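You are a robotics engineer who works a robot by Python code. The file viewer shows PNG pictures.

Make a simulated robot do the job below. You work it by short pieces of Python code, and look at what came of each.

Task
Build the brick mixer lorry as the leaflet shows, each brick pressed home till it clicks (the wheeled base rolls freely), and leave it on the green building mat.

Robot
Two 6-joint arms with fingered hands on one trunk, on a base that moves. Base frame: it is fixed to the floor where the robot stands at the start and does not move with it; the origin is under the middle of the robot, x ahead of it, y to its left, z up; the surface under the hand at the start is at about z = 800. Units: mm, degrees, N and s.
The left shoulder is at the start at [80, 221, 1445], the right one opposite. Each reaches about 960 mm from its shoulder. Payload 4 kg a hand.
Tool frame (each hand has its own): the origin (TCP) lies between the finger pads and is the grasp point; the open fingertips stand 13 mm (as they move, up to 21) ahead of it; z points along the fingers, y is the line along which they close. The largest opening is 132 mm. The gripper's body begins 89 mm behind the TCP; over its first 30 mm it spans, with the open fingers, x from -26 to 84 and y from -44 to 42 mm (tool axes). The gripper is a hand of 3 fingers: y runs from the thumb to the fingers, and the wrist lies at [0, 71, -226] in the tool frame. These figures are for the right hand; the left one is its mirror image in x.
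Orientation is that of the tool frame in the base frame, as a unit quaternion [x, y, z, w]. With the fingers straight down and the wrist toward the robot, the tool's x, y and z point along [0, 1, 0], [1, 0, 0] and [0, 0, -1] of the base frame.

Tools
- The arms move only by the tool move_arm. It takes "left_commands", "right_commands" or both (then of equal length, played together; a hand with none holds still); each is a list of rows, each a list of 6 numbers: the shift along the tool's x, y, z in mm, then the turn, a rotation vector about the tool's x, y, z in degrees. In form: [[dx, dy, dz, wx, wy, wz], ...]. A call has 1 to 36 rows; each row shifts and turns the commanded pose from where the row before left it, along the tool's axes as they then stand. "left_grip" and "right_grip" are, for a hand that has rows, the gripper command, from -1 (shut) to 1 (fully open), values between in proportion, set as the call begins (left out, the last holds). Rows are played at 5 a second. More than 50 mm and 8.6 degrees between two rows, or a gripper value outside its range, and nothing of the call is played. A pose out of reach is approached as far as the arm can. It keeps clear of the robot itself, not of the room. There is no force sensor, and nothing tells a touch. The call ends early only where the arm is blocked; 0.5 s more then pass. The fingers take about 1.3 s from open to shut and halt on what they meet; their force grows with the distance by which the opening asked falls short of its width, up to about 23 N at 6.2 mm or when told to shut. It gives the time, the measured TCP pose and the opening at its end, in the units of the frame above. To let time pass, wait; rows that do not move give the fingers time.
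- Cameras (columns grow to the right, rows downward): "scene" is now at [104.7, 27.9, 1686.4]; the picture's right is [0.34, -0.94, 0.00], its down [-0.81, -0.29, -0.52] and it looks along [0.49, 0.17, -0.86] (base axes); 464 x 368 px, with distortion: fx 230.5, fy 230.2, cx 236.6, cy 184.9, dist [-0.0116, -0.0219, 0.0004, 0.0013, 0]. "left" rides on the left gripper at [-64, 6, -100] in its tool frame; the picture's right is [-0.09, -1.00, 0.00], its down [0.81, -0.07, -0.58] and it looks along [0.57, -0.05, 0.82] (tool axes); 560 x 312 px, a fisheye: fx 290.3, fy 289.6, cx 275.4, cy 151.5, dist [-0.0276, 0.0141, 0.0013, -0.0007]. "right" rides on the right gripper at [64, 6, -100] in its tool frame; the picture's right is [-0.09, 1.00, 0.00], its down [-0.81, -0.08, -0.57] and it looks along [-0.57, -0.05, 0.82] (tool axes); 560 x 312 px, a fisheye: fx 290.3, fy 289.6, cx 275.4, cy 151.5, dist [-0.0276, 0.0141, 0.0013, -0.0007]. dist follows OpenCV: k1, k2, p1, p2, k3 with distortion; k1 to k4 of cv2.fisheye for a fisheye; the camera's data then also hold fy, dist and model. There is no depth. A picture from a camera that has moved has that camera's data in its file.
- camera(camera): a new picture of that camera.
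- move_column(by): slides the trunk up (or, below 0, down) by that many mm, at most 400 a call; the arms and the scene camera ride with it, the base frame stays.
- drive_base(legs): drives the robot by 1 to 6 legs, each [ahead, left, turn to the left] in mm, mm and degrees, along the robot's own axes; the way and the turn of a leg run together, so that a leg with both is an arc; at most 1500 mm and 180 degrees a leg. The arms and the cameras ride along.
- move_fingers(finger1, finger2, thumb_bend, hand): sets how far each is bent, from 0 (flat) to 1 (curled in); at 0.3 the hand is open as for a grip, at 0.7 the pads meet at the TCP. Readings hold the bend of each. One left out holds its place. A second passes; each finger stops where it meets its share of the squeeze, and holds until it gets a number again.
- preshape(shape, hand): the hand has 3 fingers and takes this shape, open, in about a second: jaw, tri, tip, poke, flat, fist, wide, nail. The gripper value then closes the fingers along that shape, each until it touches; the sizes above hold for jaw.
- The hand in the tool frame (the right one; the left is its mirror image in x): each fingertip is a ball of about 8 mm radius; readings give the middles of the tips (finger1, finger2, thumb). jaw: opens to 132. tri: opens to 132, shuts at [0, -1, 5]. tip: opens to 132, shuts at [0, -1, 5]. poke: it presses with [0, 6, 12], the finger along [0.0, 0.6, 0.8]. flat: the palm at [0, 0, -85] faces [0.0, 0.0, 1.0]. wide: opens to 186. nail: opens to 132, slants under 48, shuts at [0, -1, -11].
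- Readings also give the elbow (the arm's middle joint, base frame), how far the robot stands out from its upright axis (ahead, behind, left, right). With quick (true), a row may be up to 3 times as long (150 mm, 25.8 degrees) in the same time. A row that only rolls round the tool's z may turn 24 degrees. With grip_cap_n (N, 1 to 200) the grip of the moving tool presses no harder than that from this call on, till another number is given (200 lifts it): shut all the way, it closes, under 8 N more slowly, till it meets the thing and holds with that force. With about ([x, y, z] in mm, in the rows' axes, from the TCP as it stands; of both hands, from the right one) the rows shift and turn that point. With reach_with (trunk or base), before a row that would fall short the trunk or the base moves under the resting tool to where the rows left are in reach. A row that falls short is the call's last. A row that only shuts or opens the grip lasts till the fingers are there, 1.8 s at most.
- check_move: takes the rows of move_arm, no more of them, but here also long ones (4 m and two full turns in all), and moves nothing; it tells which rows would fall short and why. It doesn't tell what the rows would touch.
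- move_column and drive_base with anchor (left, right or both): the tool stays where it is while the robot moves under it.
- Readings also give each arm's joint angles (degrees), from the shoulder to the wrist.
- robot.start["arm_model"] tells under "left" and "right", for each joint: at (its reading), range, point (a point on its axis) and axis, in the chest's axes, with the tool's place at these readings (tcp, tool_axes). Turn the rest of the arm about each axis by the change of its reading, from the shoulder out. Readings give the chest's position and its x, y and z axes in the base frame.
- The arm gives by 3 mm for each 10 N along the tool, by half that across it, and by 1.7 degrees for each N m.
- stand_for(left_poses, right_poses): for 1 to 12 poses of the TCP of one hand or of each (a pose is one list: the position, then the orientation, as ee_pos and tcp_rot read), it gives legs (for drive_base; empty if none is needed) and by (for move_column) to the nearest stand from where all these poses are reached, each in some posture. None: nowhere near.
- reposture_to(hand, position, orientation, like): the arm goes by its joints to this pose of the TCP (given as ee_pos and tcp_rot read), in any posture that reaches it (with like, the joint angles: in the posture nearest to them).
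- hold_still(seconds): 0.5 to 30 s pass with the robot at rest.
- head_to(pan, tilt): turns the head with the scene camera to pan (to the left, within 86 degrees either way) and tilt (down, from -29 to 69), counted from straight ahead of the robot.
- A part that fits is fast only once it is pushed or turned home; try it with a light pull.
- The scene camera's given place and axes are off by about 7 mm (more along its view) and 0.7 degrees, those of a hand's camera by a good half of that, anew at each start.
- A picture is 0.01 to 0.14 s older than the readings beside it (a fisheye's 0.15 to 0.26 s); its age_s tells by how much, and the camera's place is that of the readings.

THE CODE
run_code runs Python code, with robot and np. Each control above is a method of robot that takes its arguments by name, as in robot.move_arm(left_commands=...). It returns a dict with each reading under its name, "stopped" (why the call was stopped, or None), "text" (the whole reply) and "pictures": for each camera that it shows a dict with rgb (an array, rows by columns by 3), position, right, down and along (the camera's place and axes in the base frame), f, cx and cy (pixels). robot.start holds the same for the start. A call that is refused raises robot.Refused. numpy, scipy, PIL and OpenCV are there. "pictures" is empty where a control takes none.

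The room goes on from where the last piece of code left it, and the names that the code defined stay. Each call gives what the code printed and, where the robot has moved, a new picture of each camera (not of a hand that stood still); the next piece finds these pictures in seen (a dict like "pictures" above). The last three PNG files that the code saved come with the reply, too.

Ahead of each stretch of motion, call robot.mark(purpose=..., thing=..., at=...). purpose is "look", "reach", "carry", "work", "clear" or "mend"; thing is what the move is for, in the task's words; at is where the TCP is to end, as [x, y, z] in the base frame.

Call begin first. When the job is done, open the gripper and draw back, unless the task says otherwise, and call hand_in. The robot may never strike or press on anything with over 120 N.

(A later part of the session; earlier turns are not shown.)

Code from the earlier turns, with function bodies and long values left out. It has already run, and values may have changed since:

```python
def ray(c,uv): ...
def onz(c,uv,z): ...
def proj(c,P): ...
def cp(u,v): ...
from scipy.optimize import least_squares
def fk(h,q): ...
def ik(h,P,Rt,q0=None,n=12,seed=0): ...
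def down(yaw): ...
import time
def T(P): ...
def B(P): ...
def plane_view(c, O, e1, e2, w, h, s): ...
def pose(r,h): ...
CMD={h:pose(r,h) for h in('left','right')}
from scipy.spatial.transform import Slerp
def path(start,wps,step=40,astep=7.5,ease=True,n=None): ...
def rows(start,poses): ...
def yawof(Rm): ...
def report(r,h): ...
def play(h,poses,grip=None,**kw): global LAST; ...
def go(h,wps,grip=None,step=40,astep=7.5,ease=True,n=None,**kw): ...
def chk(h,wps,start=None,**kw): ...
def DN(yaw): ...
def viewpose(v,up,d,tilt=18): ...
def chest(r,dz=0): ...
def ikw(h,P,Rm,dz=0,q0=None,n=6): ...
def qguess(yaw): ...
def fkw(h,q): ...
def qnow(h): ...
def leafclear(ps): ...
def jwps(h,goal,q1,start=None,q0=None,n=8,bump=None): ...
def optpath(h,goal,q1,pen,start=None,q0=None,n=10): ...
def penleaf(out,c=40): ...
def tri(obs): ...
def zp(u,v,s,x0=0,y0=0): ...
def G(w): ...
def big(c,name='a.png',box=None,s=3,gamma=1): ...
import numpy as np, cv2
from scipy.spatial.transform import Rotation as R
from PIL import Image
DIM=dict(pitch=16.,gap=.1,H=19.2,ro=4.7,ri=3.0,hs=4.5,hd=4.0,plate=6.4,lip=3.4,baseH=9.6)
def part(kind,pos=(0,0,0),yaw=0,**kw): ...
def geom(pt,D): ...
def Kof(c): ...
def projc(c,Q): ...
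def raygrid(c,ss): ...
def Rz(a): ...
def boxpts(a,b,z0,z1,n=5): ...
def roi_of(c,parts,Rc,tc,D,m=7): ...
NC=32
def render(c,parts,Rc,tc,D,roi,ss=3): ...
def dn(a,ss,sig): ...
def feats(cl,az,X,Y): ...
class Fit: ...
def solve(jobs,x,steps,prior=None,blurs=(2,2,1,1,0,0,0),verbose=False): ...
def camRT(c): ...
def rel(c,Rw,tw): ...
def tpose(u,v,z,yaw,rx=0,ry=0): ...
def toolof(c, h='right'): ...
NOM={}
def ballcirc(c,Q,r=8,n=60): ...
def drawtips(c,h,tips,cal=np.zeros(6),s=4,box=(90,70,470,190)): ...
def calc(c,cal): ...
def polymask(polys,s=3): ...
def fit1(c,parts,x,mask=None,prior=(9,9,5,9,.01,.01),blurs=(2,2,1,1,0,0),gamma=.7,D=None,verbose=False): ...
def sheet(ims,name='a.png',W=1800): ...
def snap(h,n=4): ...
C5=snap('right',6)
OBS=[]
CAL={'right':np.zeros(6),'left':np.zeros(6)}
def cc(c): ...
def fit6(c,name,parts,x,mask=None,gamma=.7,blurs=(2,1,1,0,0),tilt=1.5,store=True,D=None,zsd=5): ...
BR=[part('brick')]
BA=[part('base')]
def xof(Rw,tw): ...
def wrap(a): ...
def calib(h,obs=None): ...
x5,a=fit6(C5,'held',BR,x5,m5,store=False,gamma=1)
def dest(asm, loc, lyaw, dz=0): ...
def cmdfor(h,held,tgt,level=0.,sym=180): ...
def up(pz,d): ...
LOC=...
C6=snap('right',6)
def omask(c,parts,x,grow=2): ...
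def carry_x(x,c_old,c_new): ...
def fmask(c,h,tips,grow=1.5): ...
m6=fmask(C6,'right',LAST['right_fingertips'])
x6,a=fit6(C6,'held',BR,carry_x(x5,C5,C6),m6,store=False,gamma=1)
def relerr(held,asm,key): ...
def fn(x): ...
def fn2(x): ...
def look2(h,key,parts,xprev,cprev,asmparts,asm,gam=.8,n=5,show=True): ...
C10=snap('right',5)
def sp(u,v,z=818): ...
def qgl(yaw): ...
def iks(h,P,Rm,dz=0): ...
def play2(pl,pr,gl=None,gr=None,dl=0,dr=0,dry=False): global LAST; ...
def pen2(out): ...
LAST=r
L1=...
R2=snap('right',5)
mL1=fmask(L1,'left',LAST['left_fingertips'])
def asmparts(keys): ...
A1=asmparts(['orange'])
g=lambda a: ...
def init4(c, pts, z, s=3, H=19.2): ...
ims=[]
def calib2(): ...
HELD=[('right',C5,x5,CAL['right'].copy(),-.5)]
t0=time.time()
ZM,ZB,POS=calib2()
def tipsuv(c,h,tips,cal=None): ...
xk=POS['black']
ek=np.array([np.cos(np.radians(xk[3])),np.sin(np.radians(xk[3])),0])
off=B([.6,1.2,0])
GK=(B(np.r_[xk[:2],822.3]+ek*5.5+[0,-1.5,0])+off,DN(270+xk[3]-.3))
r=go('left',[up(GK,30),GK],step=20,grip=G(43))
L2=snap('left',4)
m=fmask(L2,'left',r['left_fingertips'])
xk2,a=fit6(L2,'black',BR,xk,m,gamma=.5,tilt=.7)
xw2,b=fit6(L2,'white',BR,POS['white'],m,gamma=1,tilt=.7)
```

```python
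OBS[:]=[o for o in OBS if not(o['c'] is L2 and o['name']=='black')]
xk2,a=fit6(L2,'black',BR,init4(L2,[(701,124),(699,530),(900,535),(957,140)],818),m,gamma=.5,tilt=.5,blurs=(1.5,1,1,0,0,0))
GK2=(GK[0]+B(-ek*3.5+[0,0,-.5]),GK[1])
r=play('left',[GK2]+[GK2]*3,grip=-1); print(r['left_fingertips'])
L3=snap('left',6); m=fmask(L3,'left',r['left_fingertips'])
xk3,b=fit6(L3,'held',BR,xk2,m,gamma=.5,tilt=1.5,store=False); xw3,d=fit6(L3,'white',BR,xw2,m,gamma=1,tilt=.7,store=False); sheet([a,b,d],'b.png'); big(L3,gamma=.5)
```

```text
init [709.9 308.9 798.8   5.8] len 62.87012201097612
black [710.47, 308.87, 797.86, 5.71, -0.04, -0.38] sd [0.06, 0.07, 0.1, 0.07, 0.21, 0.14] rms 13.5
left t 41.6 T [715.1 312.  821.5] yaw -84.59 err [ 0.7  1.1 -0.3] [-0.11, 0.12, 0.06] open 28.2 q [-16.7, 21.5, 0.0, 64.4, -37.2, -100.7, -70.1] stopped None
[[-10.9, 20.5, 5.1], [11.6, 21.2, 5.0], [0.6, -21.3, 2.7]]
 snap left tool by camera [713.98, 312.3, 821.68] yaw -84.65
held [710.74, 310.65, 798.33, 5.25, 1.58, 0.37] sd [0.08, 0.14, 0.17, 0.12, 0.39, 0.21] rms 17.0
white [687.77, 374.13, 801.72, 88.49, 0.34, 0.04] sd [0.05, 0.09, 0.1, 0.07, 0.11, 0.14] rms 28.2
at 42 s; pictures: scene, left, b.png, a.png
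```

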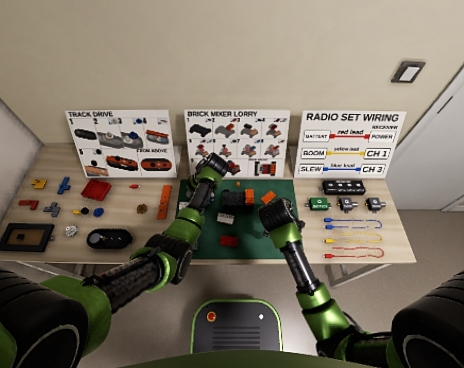

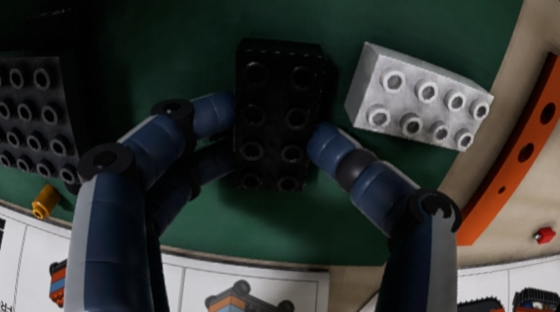

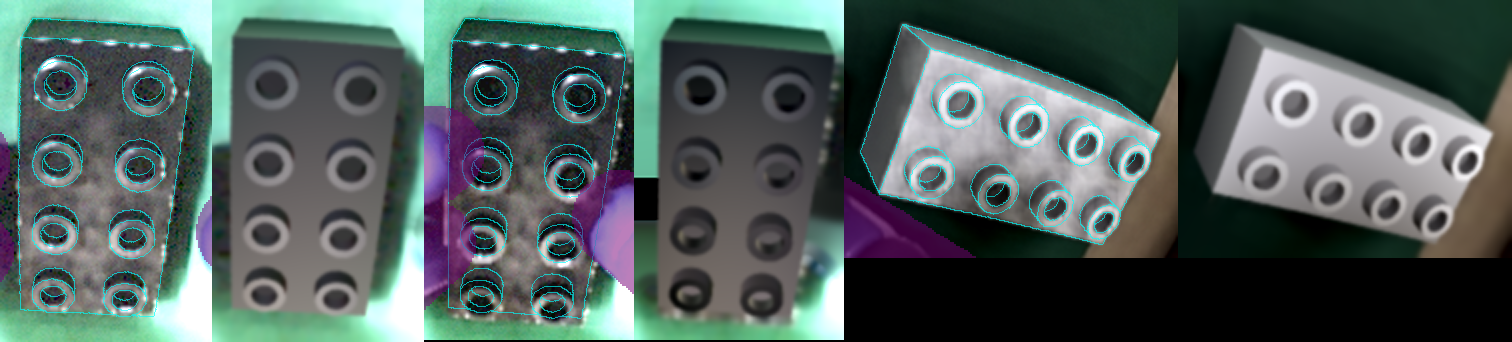

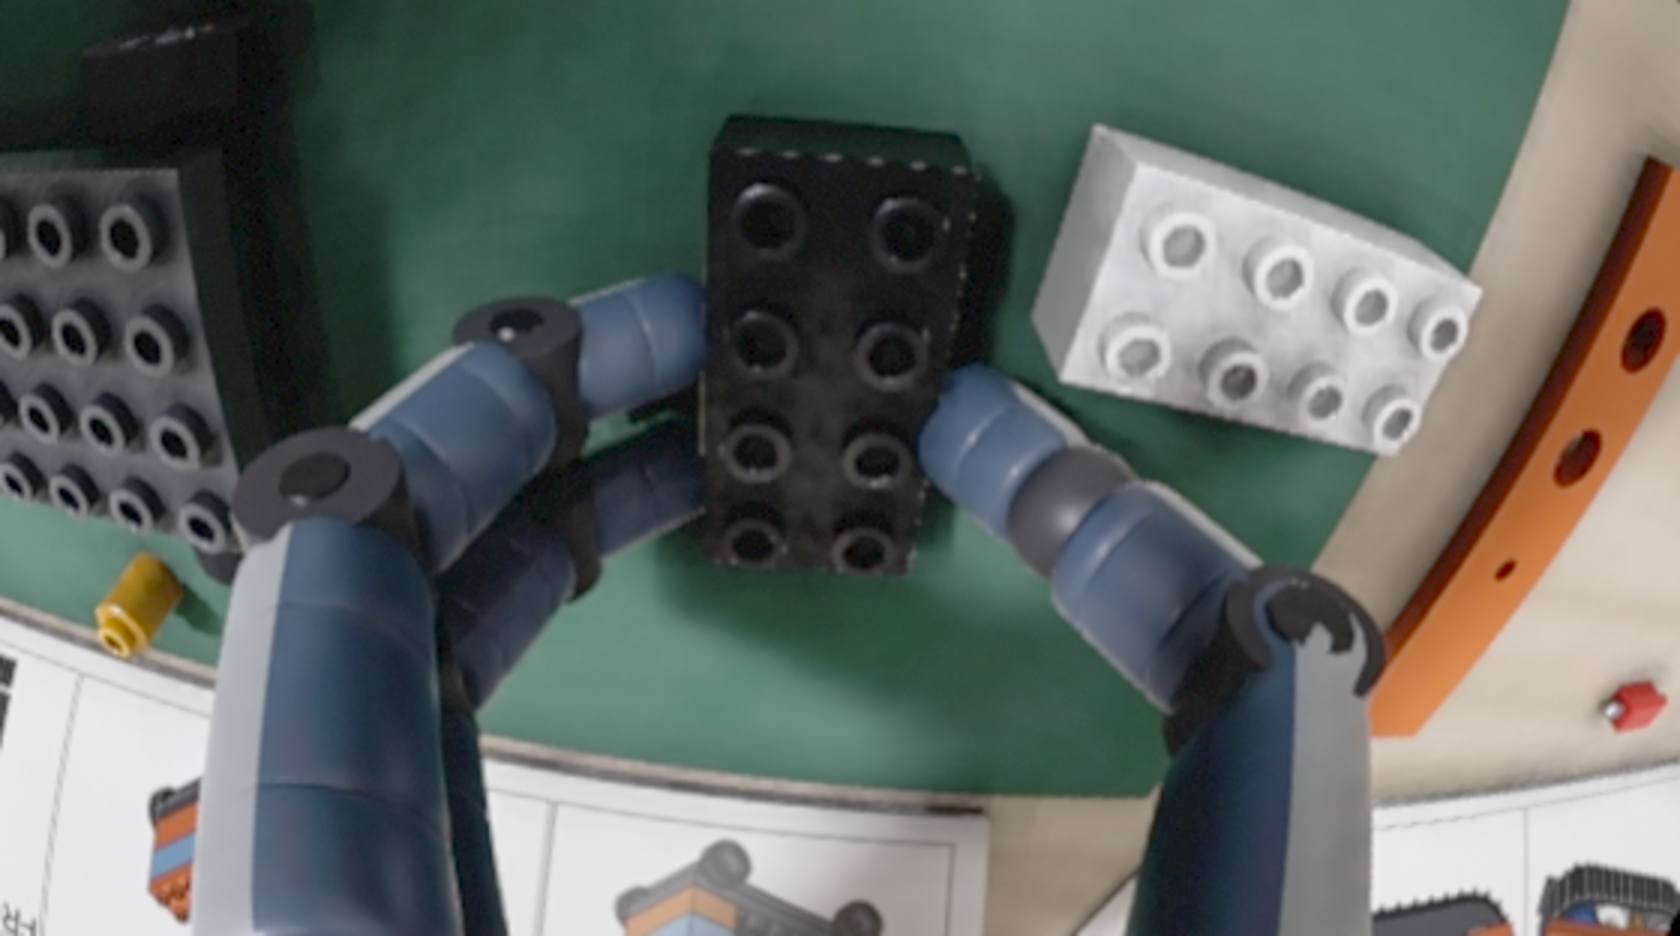

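```python
def coarse(c2,parts,x,mask,gamma,D,rad=9):
    Rr,tr=rel(c2,*tpose(*x)); roi=roi_of(c2,parts,Rr,tr,D,m=4); x0,y0,x1,y1=roi; ss=2
    C,AZ,_=render(c2,parts,Rr,tr,D,roi,ss); h,w=y1-y0,x1-x0
    X,Y=np.meshgrid(np.linspace(-1,1,w*ss,dtype=np.float32),np.linspace(-1,1,h*ss,dtype=np.float32))
    I=(c2['rgb']/255.)**gamma*255; I=(cv2.GaussianBlur(I,(0,0),.8)-cv2.GaussianBlur(I,(0,0),4)).astype(np.float32)
    hp=lambda a: dn(a,ss,1.1)-dn(a,ss,4)
    al=dn((C>=0).astype(np.float32),ss,1); use=al>.3
    if mask is not None: use&=~(cv2.dilate(mask.astype(np.uint8),np.ones((7,7),np.uint8))>0)[y0:y1,x0:x1]
    cols=[]
    for cl in np.unique(C[C>=0]):
        mm=(C==cl).astype(np.float32); cols.append(hp(mm)[use])
        if cl%NC in(29,30): cols+=[hp(mm*np.cos(AZ))[use],hp(mm*np.sin(AZ))[use]]
    Am=np.stack(cols,1).astype(float); Pm=np.linalg.solve(Am.T@Am+1e-2*np.eye(Am.shape[1]),Am.T)
    I=np.tanh(I/25); Ip=np.pad(I,((rad,rad),(rad,rad),(0,0))); best=[]
    for dy in range(-rad,rad+1):
        for dx in range(-rad,rad+1):
            y=Ip[y0+rad+dy:y1+rad+dy,x0+rad+dx:x1+rad+dx][use]; best.append((((Am@(Pm@y))**2).sum()/(y**2).sum(),dx,dy))
    sc,dx,dy=max(best); cen=Rr@(parts[-1]['pos']+[0,0,19])+tr; uv=projc(c2,cen)[0]
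    d=ray(c2,uv+[dx,dy])[0]; d/=np.linalg.norm(d); d0=ray(c2,uv)[0]; d0/=np.linalg.norm(d0)
    x=np.array(x,float); x[:3]+=T((d-d0)*np.linalg.norm(cen)); return x,(round(sc,2),dx,dy)
def fit6(c,name,parts,x,mask=None,gamma=.8,tilt=1.5,store=True,D=None,zsd=5,rad=9,stages=(1.5,0),k=None,**kw):
    c2=cc(c); D=D or DIM; f=lambda x: rel(c2,*tpose(*x[:6]))+(D,)
    x=np.array(list(x)+[0,0][:6-len(x)],float); info=None
    if rad: x,info=coarse(c2,parts,x,mask,gamma,D,rad)
    F=Fit(c2,parts,*f(x)[:2],mask=mask,gamma=gamma,D=D); dist=np.linalg.norm(f(x)[1])/200
    pr=np.array([9,9,zsd,9,tilt,tilt]); Pi=np.diag(1/pr**2); x0=x.copy(); it=0
    free=[i for i in range(6) if pr[i]>.02]
    for eb in stages:
        F.blur(eb)
        for _ in range(7):
            def g(y):
                z=x.copy(); z[free]=y; return f(z)
            h_,g_=F.normal(g,x[free],(np.array([.15,.15,.3,.3,.6,.6])*dist*(1+eb*.5))[free]); Hh=Pi.copy(); Hh[np.ix_(free,free)]+=h_; gg=Pi@(x0-x); gg[free]+=g_
            d=np.linalg.solve(Hh,gg); x=x+1.3*d; it+=1
            if np.abs(d/[1,1,1,1,2.5,2.5]).max()<(.12 if eb else .04): break
    sd=np.sqrt(np.diag(np.linalg.inv(Hh)))
    if store: OBS.append(dict(c=c,name=name,x=x,H=Hh-Pi*.9,cal=CAL[c.get('hand','right')].copy()))
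    print(name,np.round(x,2).tolist(),'sd',np.round(sd,2).tolist(),'rms %.1f'%F.rms,info,it); return x,F.pic(*f(x),k=k or max(2,int(520/max(F.I.shape[:2]))))
t0=time.time()
xk3,b=fit6(L3,'held',BR,xk2,m,gamma=.6,store=False); xw3,d=fit6(L3,'white',BR,xw2,m,gamma=1,tilt=.7); sheet([b,d],'b.png'); print(time.time()-t0)
HELD.append(('left',L3,xk3,CAL['left'].copy(),-.3)); Rr3=rel(cc(L3),*tpose(*xk3))
ZM,ZB,POS=calib2()
Rc,pc=camRT(cc(L3)); xk3=xof(Rc@Rr3[0],pc+Rc@Rr3[1]); print(xk3)
```

```text
held [709.94, 310.54, 802.48, 5.08, 0.86, -0.41] sd [0.05, 0.08, 0.08, 0.07, 0.2, 0.12] rms 11.6 (np.float64(0.3), 3, 5) 8
white [687.62, 373.57, 802.49, 88.41, -0.02, -0.1] sd [0.04, 0.06, 0.07, 0.05, 0.08, 0.12] rms 25.3 (np.float64(0.65), 1, 6) 7
15.082164287567139
R [-0.47, 1.22, -0.29, 0.29, 0.01, -0.32] L [0.47, -0.41, 0.98, 0.03, -0.23, 0.89] z [800.2 822.5] sd [0.64, 0.97, 1.19, 0.09, 0.12, 0.17, 0.78, 1.26, 1.37, 0.17, 0.19, 0.21, 1.37, 1.39] chi 1.54
{'base0': [716.9, 162.9, 822.5, 90.7], 'base1': [714.9, 163.1, 822.5, 90.9], 'black': [710.9, 309.2, 800.0, 5.6], 'blue': [606.0, 12.8, 800.2, 19.3], 'or0': [555.2, 89.1, 800.2, 16.0], 'or1': [598.1, 80.0, 800.1, 3.9], 'or2': [639.4, 77.8, 800.2, 6.9], 'plate': [735.5, 32.8, 800.1, -49.2], 'white': [687.4, 373.9, 801.0, 88.3]}
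[710.  310.7 802.3   5.    0.9  -0.4]
at 42 s; pictures: b.png
```

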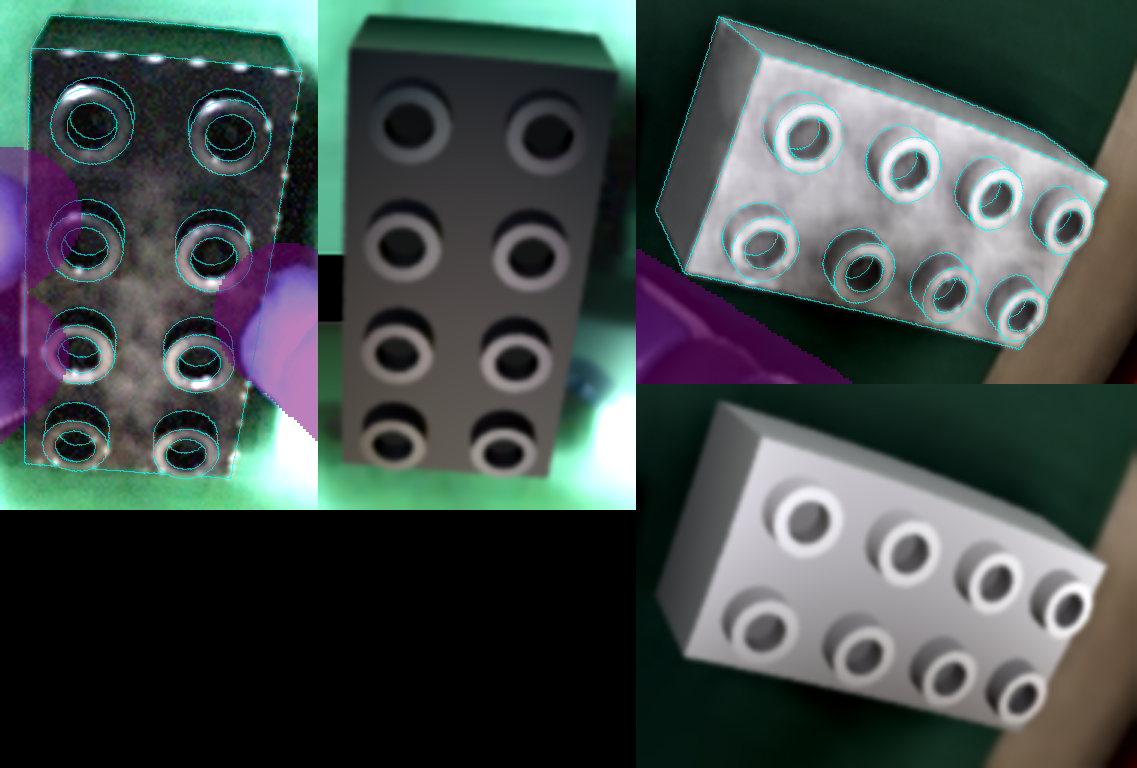

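```python
def settle(h,n=5):
    global LAST
    LAST=robot.hold_still(seconds=.5); c=snap(h,n); c['settled']=True; c['m']=fmask(c,h,LAST[h+'_fingertips']); return c
def carrypath(h,hov,zclear,lift=22,step=30,astep=7.5):
    c0=CMD[h]; sl=Slerp([0,1],R.from_matrix([c0[1],hov[1]])); d=hov[0]-c0[0]; d[2]=0
    def at(s,z): p_=c0[0]+d*s; p_[2]=z; return p_
    zc=max(zclear,hov[0][2]+3)
    return path(c0,[(at(0,c0[0][2]+lift),c0[1]),(at(.15,zc-4),sl(.15).as_matrix()),(at(.55,zc+3),sl(.6).as_matrix()),(at(.93,max(zc-2,hov[0][2]+5)),sl(.97).as_matrix()),hov],step=step,astep=astep)
def okpath(h,ps):
    qs=[iks(h,*x) for x in ps]; bad=[i for i,q in enumerate(qs) if q is None]
    print(len(ps),'rows; bad',bad,'J6 min',min(q[5] for q in qs if q is not None).round(),'J7 max',max(abs(q[6]) for q in qs if q is not None).round()); return not bad
ASM=np.array([716.2,163.3,823.5,90.8])
held=xk3.copy(); tg=dest(ASM,*LOC['black'],dz=13)
def cmdfor2(h,held,tgt,turn,level=0.):
    dy=(tgt[3]-held[3]-turn+90)%180-90+turn
    Rh,th=tpose(*held); tl=Rz(dy)@np.r_[held[4:6],0]*(1-level); Rg,tg=tpose(tgt[0],tgt[1],tgt[2],held[3]+dy,tl[0],tl[1]); dR=Rg@Rh.T
    return tg+dR@(CMD[h][0]-th),dR@CMD[h][1]
hov=cmdfor2('left',held,tg,-90); print(T(hov[0]),yawof(hov[1]))
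ps=carrypath('left',hov,875)
if okpath('left',ps):
    robot.mark(purpose="carry",thing="black 2x4 brick",at=up(hov,-13)[0].round().tolist())
    r=play('left',ps); L4=settle('left',7); big(L4,gamma=.5)
    xk4,a=fit6(L4,'held',BR,carry_x(xk3,L3,L4),L4['m'],gamma=.6,store=False,rad=3)
    xa4,b=fit6(L4,'base1',A1,ASM,L4['m']|omask(L4,BR,xk4),gamma=.7,tilt=.3); relerr(xk4,xa4,'black'); sheet([a,b],'b.png')
```

```text
[716.  174.9 865.6] -178.80705205331404
15 rows; bad [] J6 min -102.0 J7 max 148.0
left t 45.1 T [716.8 174.8 866.3] yaw -178.82 err [ 0.8 -0.1  0.7] [0.22, -0.26, -0.01] open 28.1 q [-27.5, 13.1, 0.0, 83.8, -20.8, -61.9, -147.2] stopped None
 snap left tool by camera [717.91, 176.63, 865.05] yaw -178.64
held [716.69, 180.91, 846.2, -88.87, 0.26, -2.7] sd [0.08, 0.12, 0.13, 0.09, 0.15, 0.22] rms 15.8 (np.float64(0.47), -2, 0) 6
base1 [713.72, 162.73, 823.01, 90.91, 0.47, -0.19] sd [0.03, 0.04, 0.06, 0.04, 0.08, 0.08] rms 16.1 (np.float64(0.64), -5, 0) 4
in base axes (x to rear, y to robot): off [2.32, -3.33, 13.43] yaw 0.22 tilt [-2.51, 0.25]
at 46 s; pictures: scene, left, a.png, b.png
```

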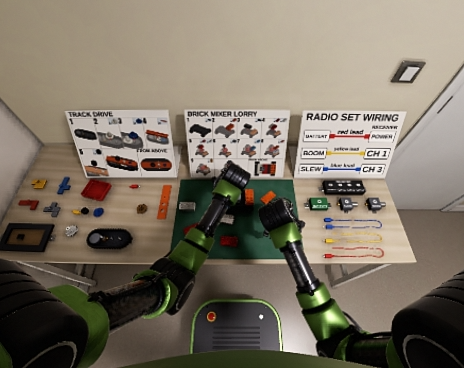

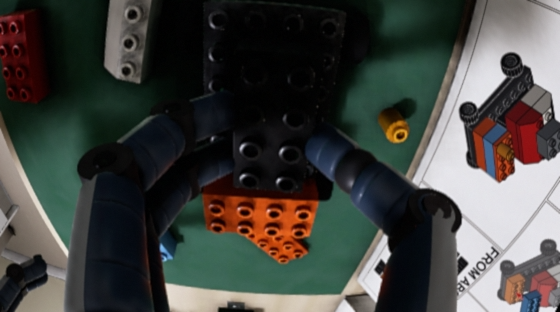

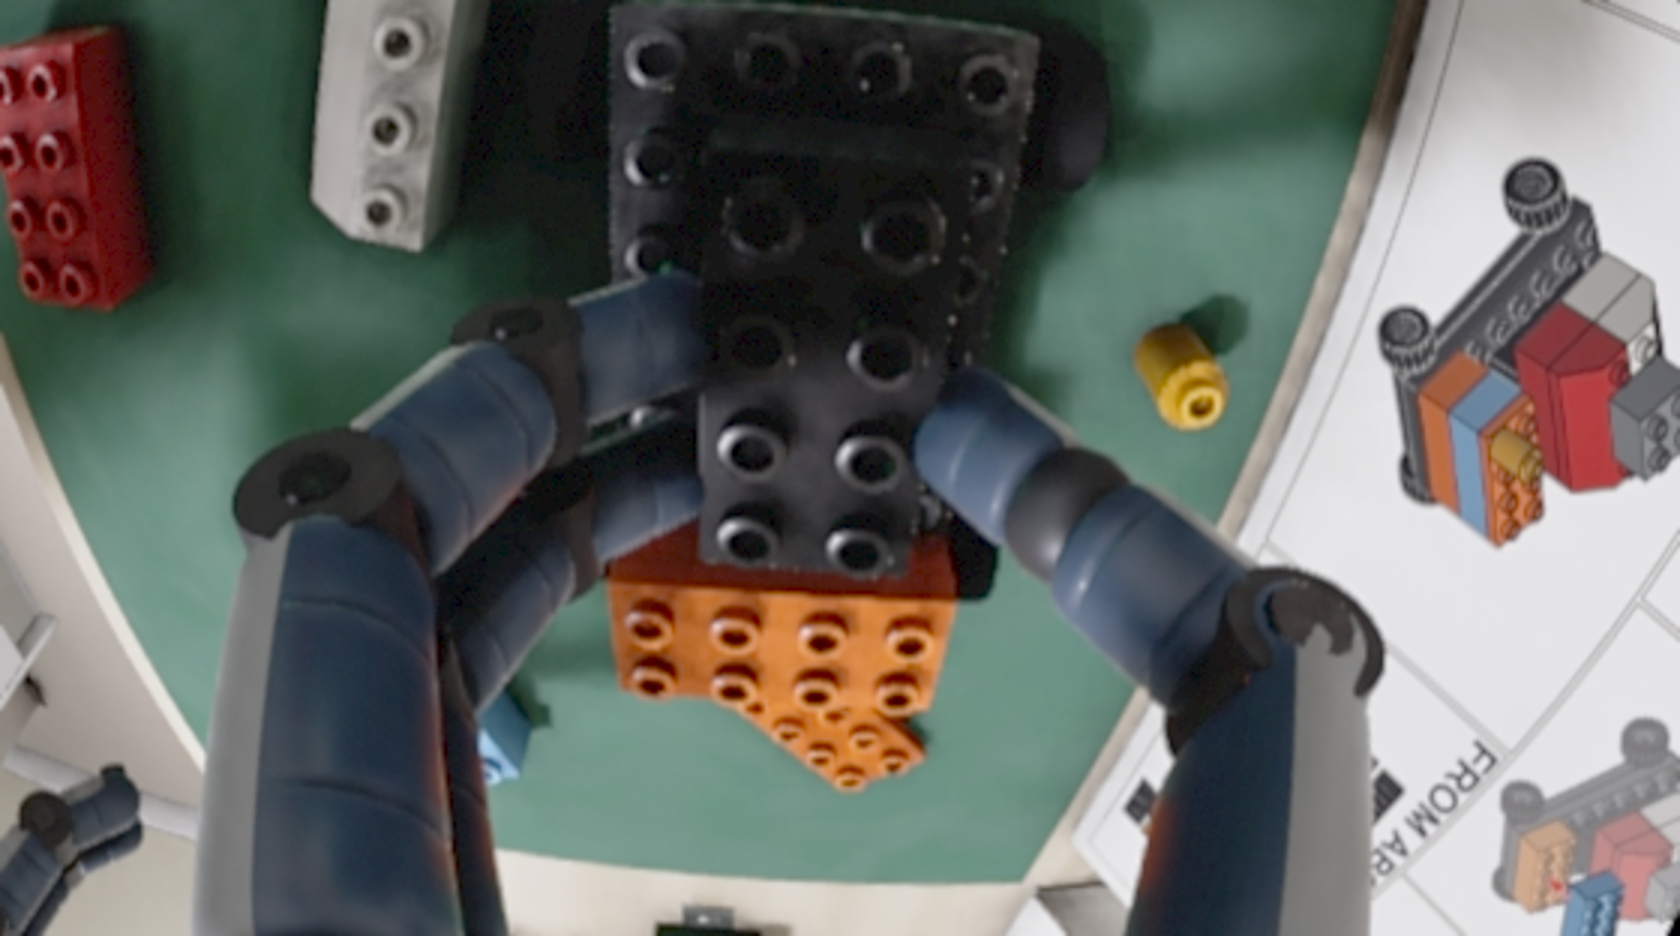

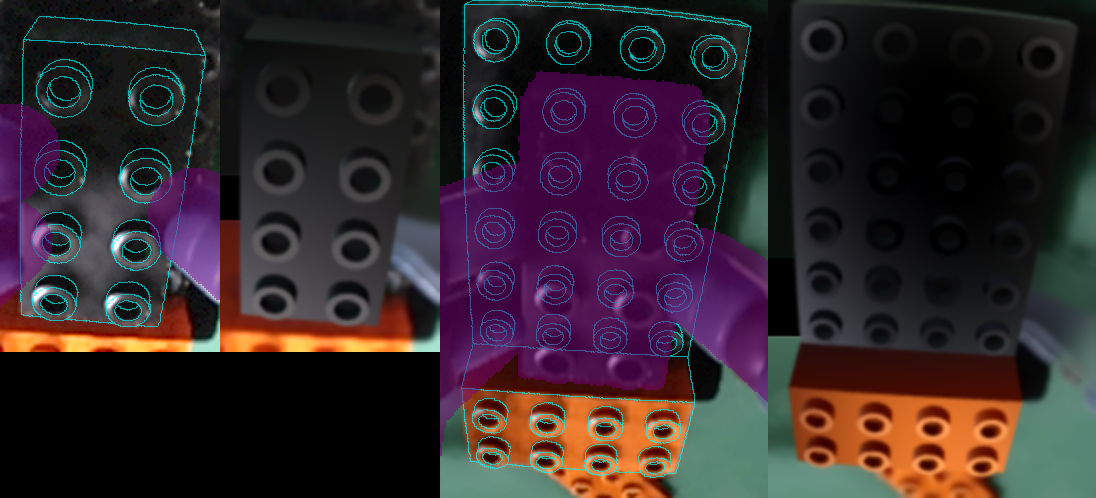

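```python
seat=cmdfor2('left',xk4,dest(xa4,*LOC['black']),0,level=.7)
robot.mark(purpose="work",thing="black 2x4 brick",at=seat[0].round().tolist())
r=go('left',[up(seat,8),up(seat,2.5)],step=3.5,ease=False)
def look(h,key,parts,xprev,cprev,AP,asm,gh=1,ga=.8,n=5,rad=3,tilt=.3,atilt=None):
    c=settle(h,n)
    x,a=fit6(c,'held',parts,carry_x(xprev,cprev,c),c['m'],gamma=gh,store=False,rad=rad)
    xa,b=fit6(c,'asm',AP,asm,c['m']|omask(c,parts,x),gamma=ga,tilt=tilt,store=False); relerr(x,xa,key)
    sheet([a,b],'b.png'); big(c,gamma=.6,s=2.5); print('lean',LAST['chest axes'][2]); return c,x,xa
L5,xk5,xa5=look('left','black',BR,xk4,L4,A1,np.r_[xa4[:4],0,0],gh=.6,ga=.7,n=7)
```

```text
left t 46.7 T [714.4 174.  856.9] yaw -178.66 err [1.  1.3 2.4] [-0.16, -0.08, 0.37] open 28.1 q [-27.2, 13.8, 0.0, 81.5, -19.3, -61.8, -147.4] stopped None
 snap left tool by camera [713.49, 174.02, 856.93] yaw -178.70
held [711.51, 178.22, 838.35, -89.11, 0.07, 0.06] sd [0.08, 0.12, 0.14, 0.08, 0.15, 0.21] rms 13.5 (np.float64(0.49), 0, 0) 7
asm [711.91, 161.77, 824.91, 90.77, 0.63, -0.09] sd [0.03, 0.04, 0.05, 0.04, 0.07, 0.07] rms 16.8 (np.float64(0.67), -4, 3) 4
in base axes (x to rear, y to robot): off [0.6, 0.16, 3.66] yaw 0.12 tilt [0.17, 0.56]
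lean [0.0014, -0.0001, 1.0]
at 47 s; pictures: scene, left, b.png, a.png
```

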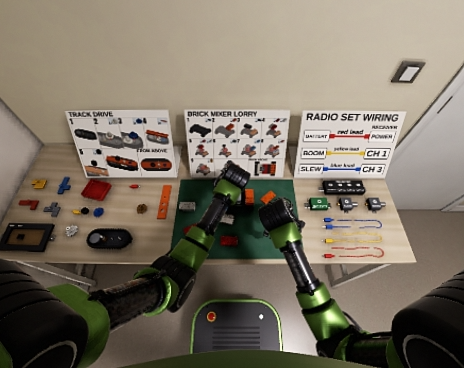

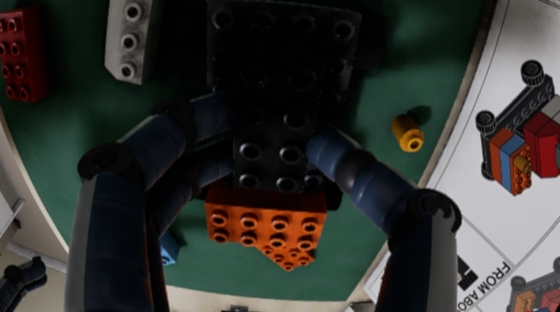

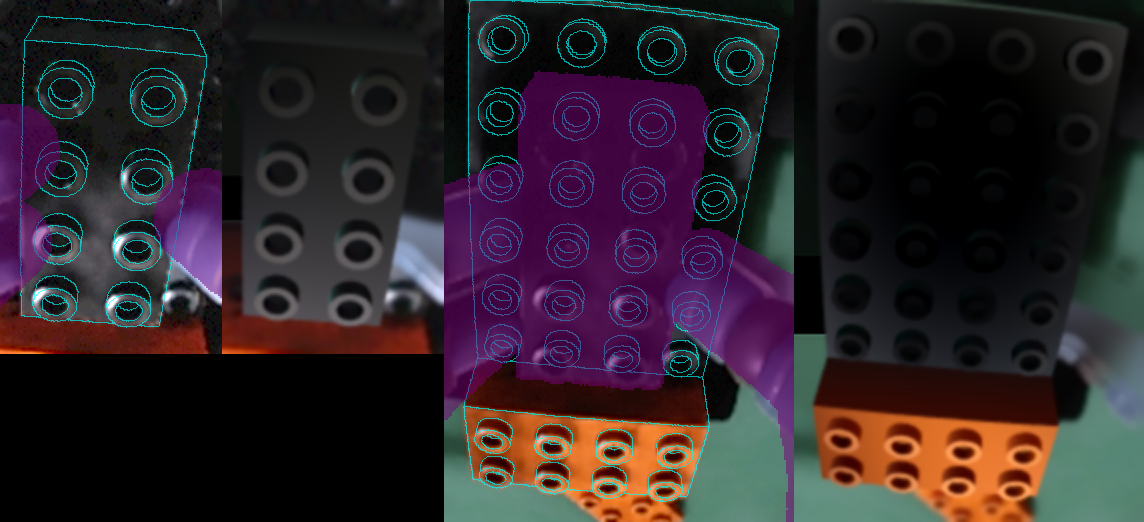

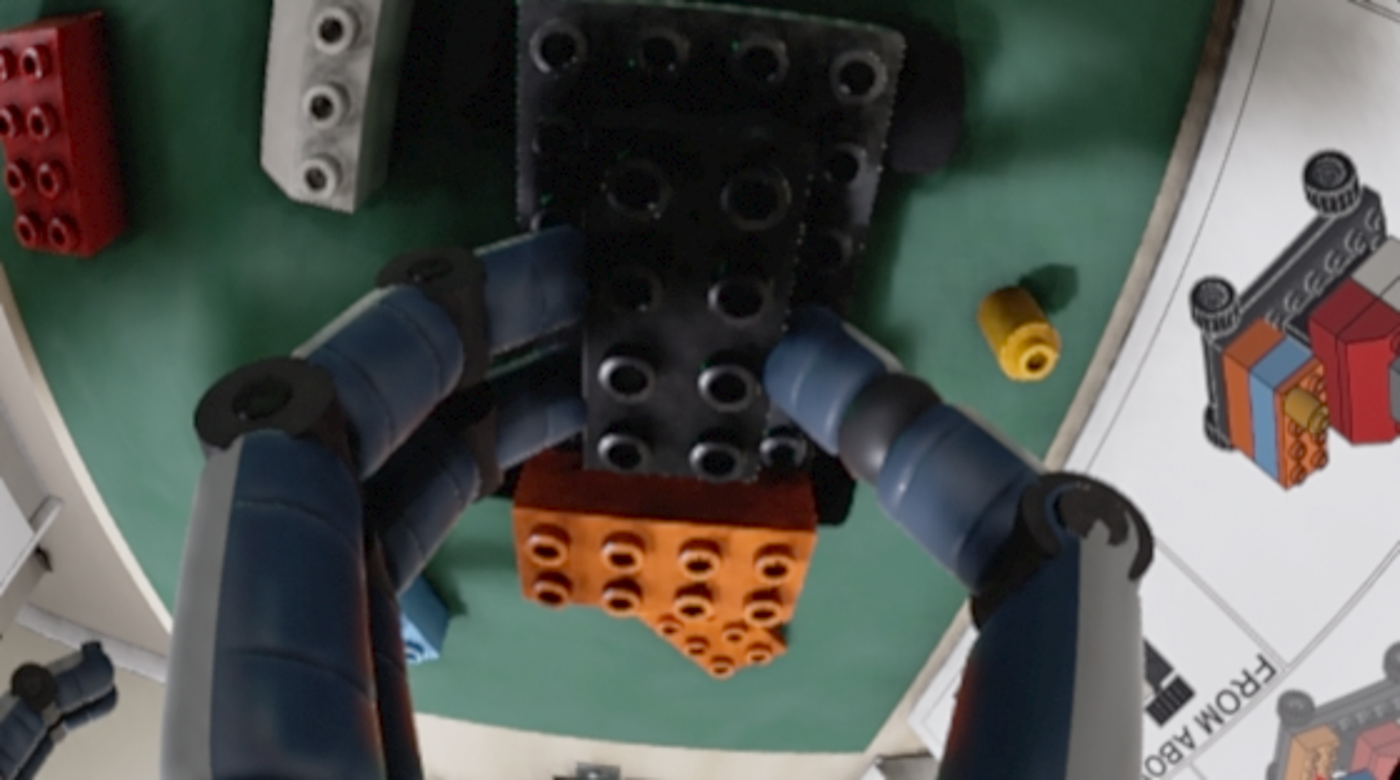

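```python
seat=up(seat,[0,-.5,0])
r=go('left',[up(seat,-16.5)],step=2.7,ease=False); print(r['left_fingertips'])
L6,xk6,xa6=look('left','black',BR,xk5,L5,A1,np.r_[xa5[:4],0,0],gh=.6,ga=.7,n=7,rad=5)
```

```text
left t 49.3 T [716.4 169.3 850.3] yaw -178.91 err [ 3.  -3.  14.8] [-0.12, -0.49, 0.12] open 31.8 q [-27.3, 14.7, 0.0, 79.1, -19.7, -60.2, -146.7] stopped None
[[-11.6, 23.0, 4.4], [11.9, 22.9, 5.2], [-0.2, -20.4, 2.1]]
 snap left tool by camera [716.96, 170.52, 851.06] yaw -178.81
held [713.22, 175.54, 836.06, -89.08, 2.76, 0.26] sd [0.06, 0.1, 0.12, 0.08, 0.12, 0.17] rms 13.6 (np.float64(0.41), -5, 4) 8
asm [713.44, 159.75, 824.9, 90.72, 0.55, -0.11] sd [0.03, 0.04, 0.05, 0.03, 0.06, 0.07] rms 17.9 (np.float64(0.6), 2, 2) 8
in base axes (x to rear, y to robot): off [-0.09, -0.01, 1.4] yaw 0.18 tilt [0.34, -2.21]
lean [-0.0011, -0.0006, 1.0]
at 50 s; pictures: scene, left, b.png, a.png
```

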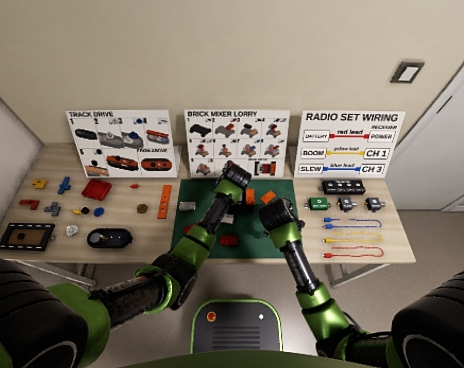

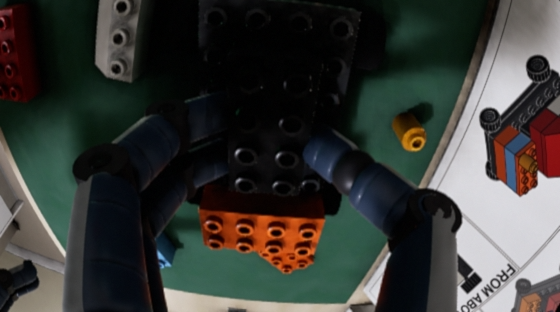

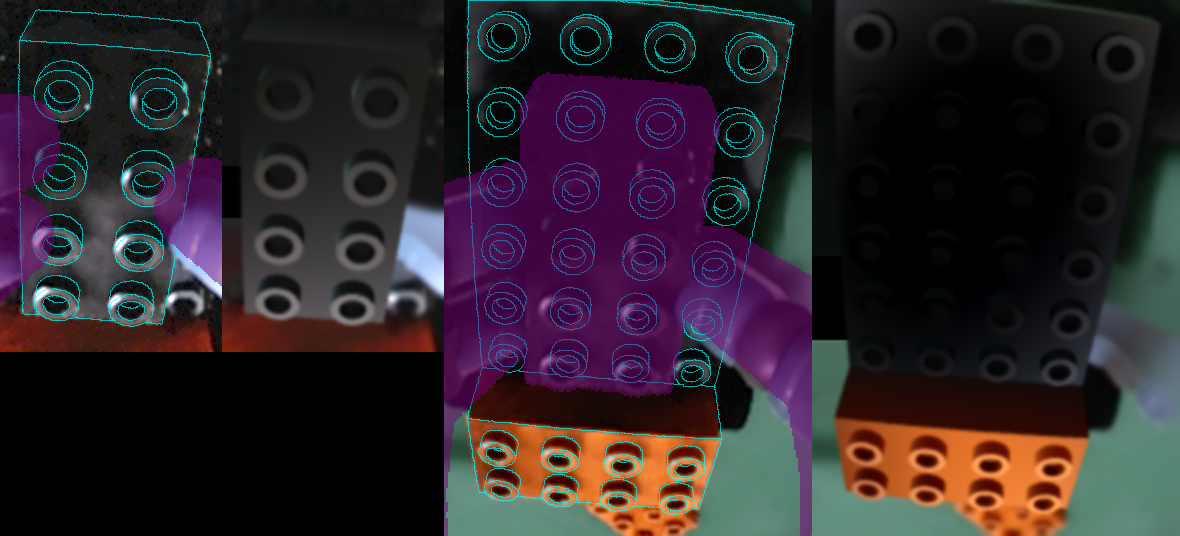

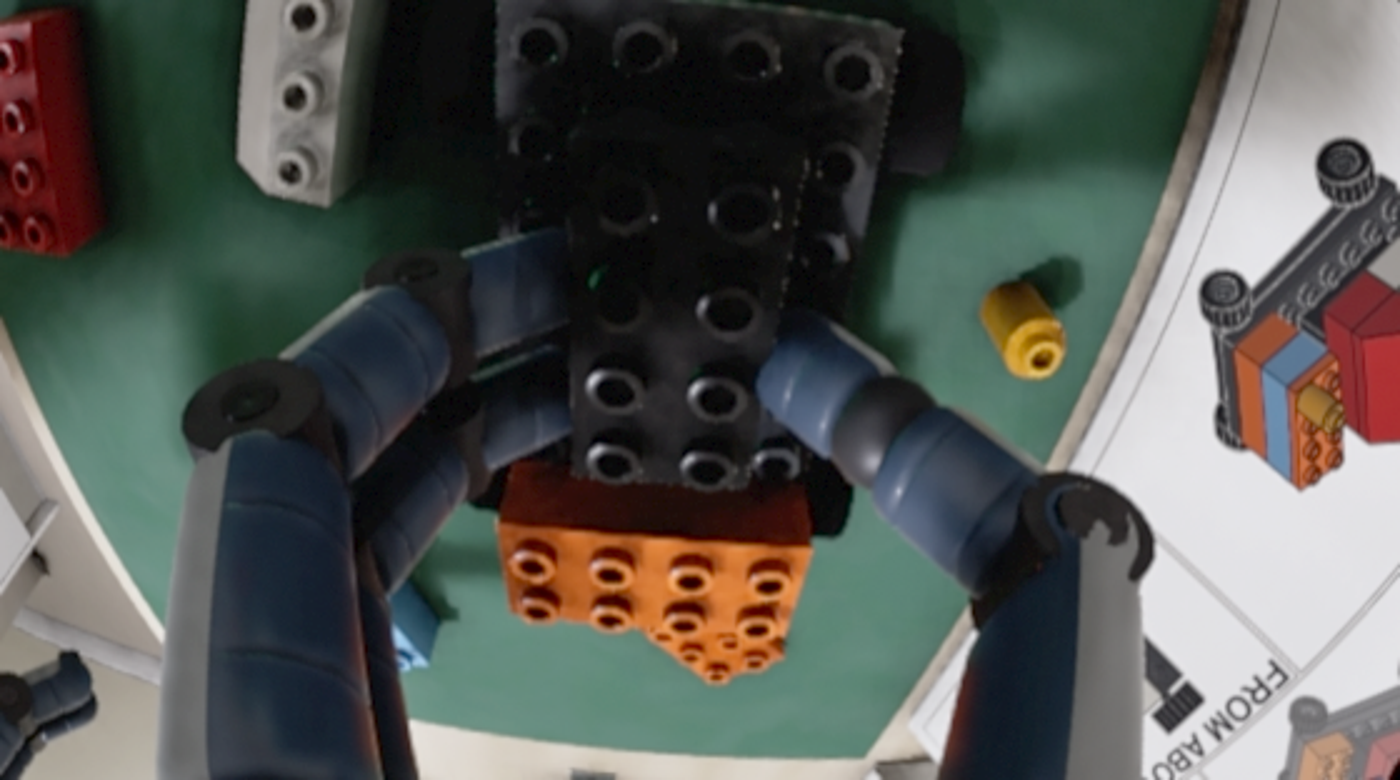

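```python
robot.mark(purpose="mend",thing="black 2x4 brick",at=up(seat,[0,9,5])[0].round().tolist())
r=go('left',[up(seat,-2)],step=7.5,ease=False)
top=up(seat,[0,10,5.5])
r=play('left',[CMD['left'],top],grip=G(39))
r=play('left',[top],grip=-1); print(r['left_fingertips'])
L7,xk7,xa7=look('left','black',BR,carry_x(xk6,L6,L6),L6,A1,np.r_[xa6[:4],0,0],gh=.6,ga=.7,n=7,rad=30) if False else (None,None,None)
L7=settle('left',7)
xa7,b=fit6(L7,'asm',A1,np.r_[xa5[:4],0,0],L7['m']|omask(L7,BR,np.r_[dest(xa5,*LOC['black'],dz=1.4),0,0],6),gamma=.7,tilt=.3,store=False)
xk7,a=fit6(L7,'held',BR,np.r_[dest(xa7,*LOC['black'],dz=1.4),2.5,0],L7['m'],gamma=.6,store=False,rad=3); relerr(xk7,xa7,'black'); sheet([a,b],'b.png'); big(L7,gamma=.6,s=2.5)
print('TCP over bottom',T(toolof(L7,'left')[0])-xk7[:3])
```

```text
left t 50.8 T [715.4 171.7 852.1] yaw -178.91 err [ 2.  -0.5  2.1] [0.08, -0.02, 0.11] open 30.3 q [-27.4, 14.1, 0.0, 80.4, -19.8, -61.2, -147.0] stopped None
left t 52.6 T [713.1 181.6 858. ] yaw -178.91 err [-0.3 -0.7  0.5] [-0.08, -0.0, 0.12] open 38.4 q [-26.4, 13.2, 0.0, 82.6, -18.8, -62.2, -148.5] stopped None
left t 53.9 T [713.3 181.2 857.9] yaw -178.91 err [-0.  -1.   0.4] [-0.08, -0.0, 0.12] open 28.8 q [-26.4, 13.3, 0.0, 82.5, -18.8, -62.2, -148.5] stopped None
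[[-12.3, 22.0, 4.7], [12.3, 21.8, 4.7], [0.0, -20.3, 3.5]]
 snap left tool by camera [714.13, 181.63, 857.37] yaw -178.77
asm [712.32, 169.31, 824.85, 91.09, 0.55, -0.78] sd [0.03, 0.04, 0.05, 0.04, 0.07, 0.07] rms 17.5 (np.float64(0.48), 1, -9) 7
held [711.82, 184.95, 835.77, 91.07, 2.62, -0.22] sd [0.08, 0.13, 0.15, 0.09, 0.15, 0.22] rms 14.3 (np.float64(0.51), -1, 0) 11
in base axes (x to rear, y to robot): off [-0.25, 0.05, 1.18] yaw -0.05 tilt [0.52, -2.09]
TCP over bottom [ 2.3 -3.3 21.6]
at 54 s; pictures: scene, left, b.png, a.png
```

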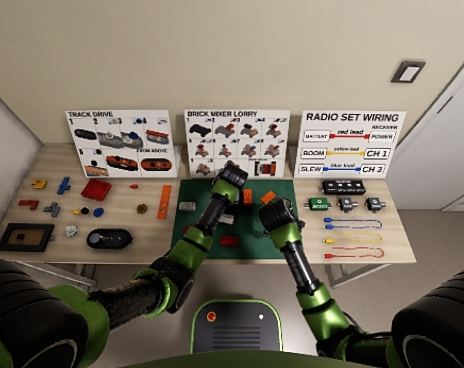

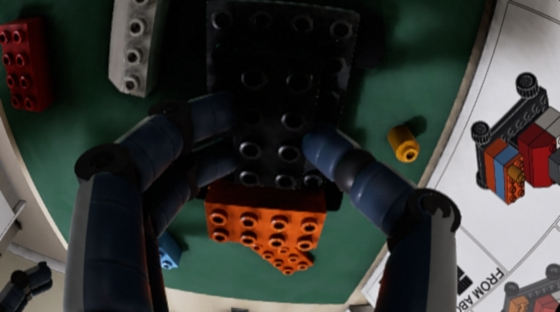

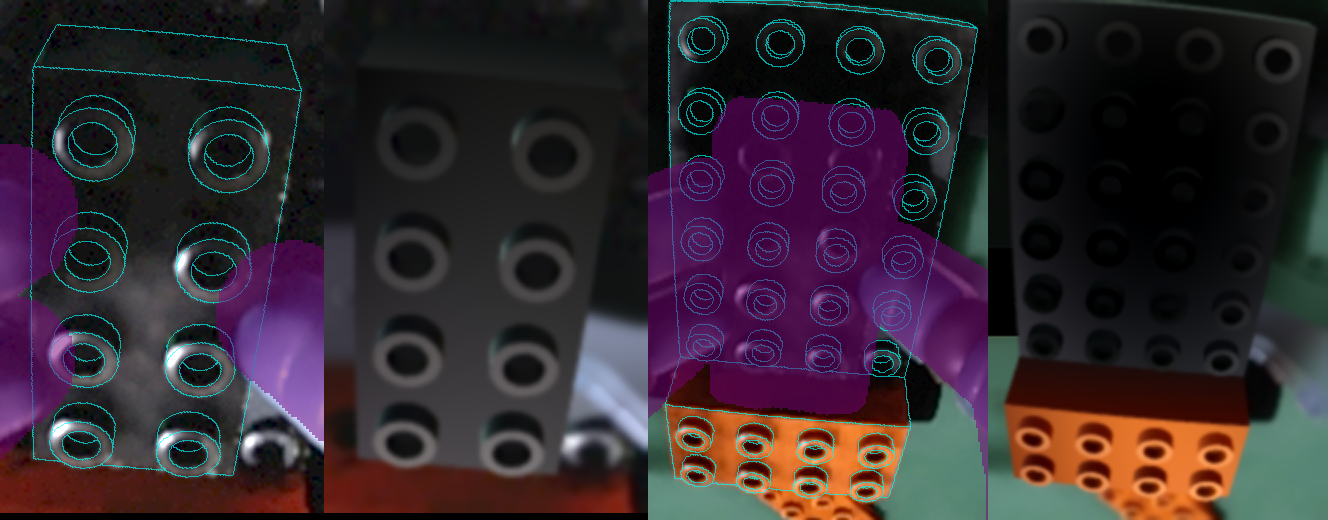

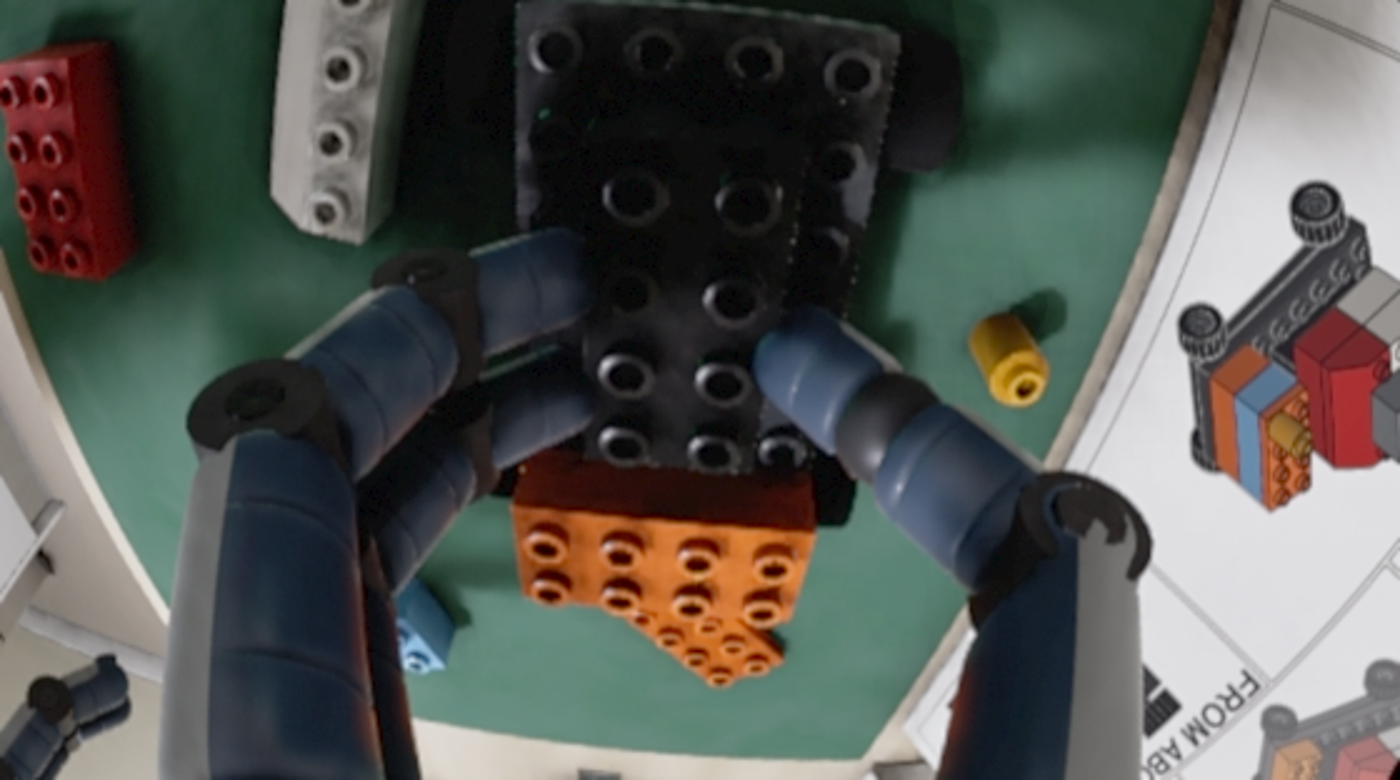

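```python
r=play('left',[CMD['left']],grip=G(42))
top=up(top,[-1.5,11,1])
r=play('left',[up(top,[0,-5,.5]),top])
r=play('left',[top],grip=-1); print(r['left_fingertips'])
L8=settle('left',7)
xa8,b=fit6(L8,'asm',A1,np.r_[xa7[:4],0,0],L8['m']|omask(L8,BR,xk7,6),gamma=.7,tilt=.3,store=False,rad=14)
xk8,a=fit6(L8,'held',BR,np.r_[dest(xa8,*LOC['black'],dz=1.2),2.5,0],L8['m'],gamma=.6,store=False,rad=3); relerr(xk8,xa8,'black'); sheet([a,b],'b.png'); big(L8,gamma=.6,s=2.5)
print('TCP over bottom',T(toolof(L8,'left')[0])-xk8[:3])
```

```text
left t 55.6 T [713.2 181.2 857.8] yaw -178.91 err [-0.1 -1.   0.3] [-0.08, -0.0, 0.12] open 42.8 q [-26.5, 13.3, 0.0, 82.5, -18.9, -62.2, -148.5] stopped None
left t 56.5 T [712.6 192.9 858.1] yaw -178.91 err [ 0.7 -0.3 -0.4] [-0.08, -0.0, 0.12] open 42.8 q [-25.2, 12.2, 0.0, 83.9, -18.1, -62.2, -149.9] stopped None
left t 57.9 T [712.4 192.7 858.2] yaw -178.82 err [ 0.6 -0.5 -0.3] [0.02, 0.23, 0.2] open 28.0 q [-25.2, 12.3, 0.0, 83.9, -18.0, -62.3, -150.0] stopped None
[[-12.4, 22.1, 4.9], [12.4, 20.7, 5.2], [0.5, -21.3, 2.5]]
 snap left tool by camera [712.76, 193.37, 857.59] yaw -178.76
asm [711.64, 169.38, 824.66, 91.97, 0.68, -0.78] sd [0.03, 0.05, 0.06, 0.05, 0.08, 0.08] rms 17.4 (np.float64(0.62), -1, -1) 5
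held [710.92, 185.54, 836.18, 91.89, 3.1, -0.22] sd [0.08, 0.11, 0.12, 0.09, 0.13, 0.21] rms 13.9 (np.float64(0.6), -1, 1) 6
in base axes (x to rear, y to robot): off [0.31, 0.01, 1.73] yaw -0.11 tilt [0.47, -2.43]
TCP over bottom [ 1.8  7.8 21.4]
at 58 s; pictures: scene, left, b.png, a.png
```

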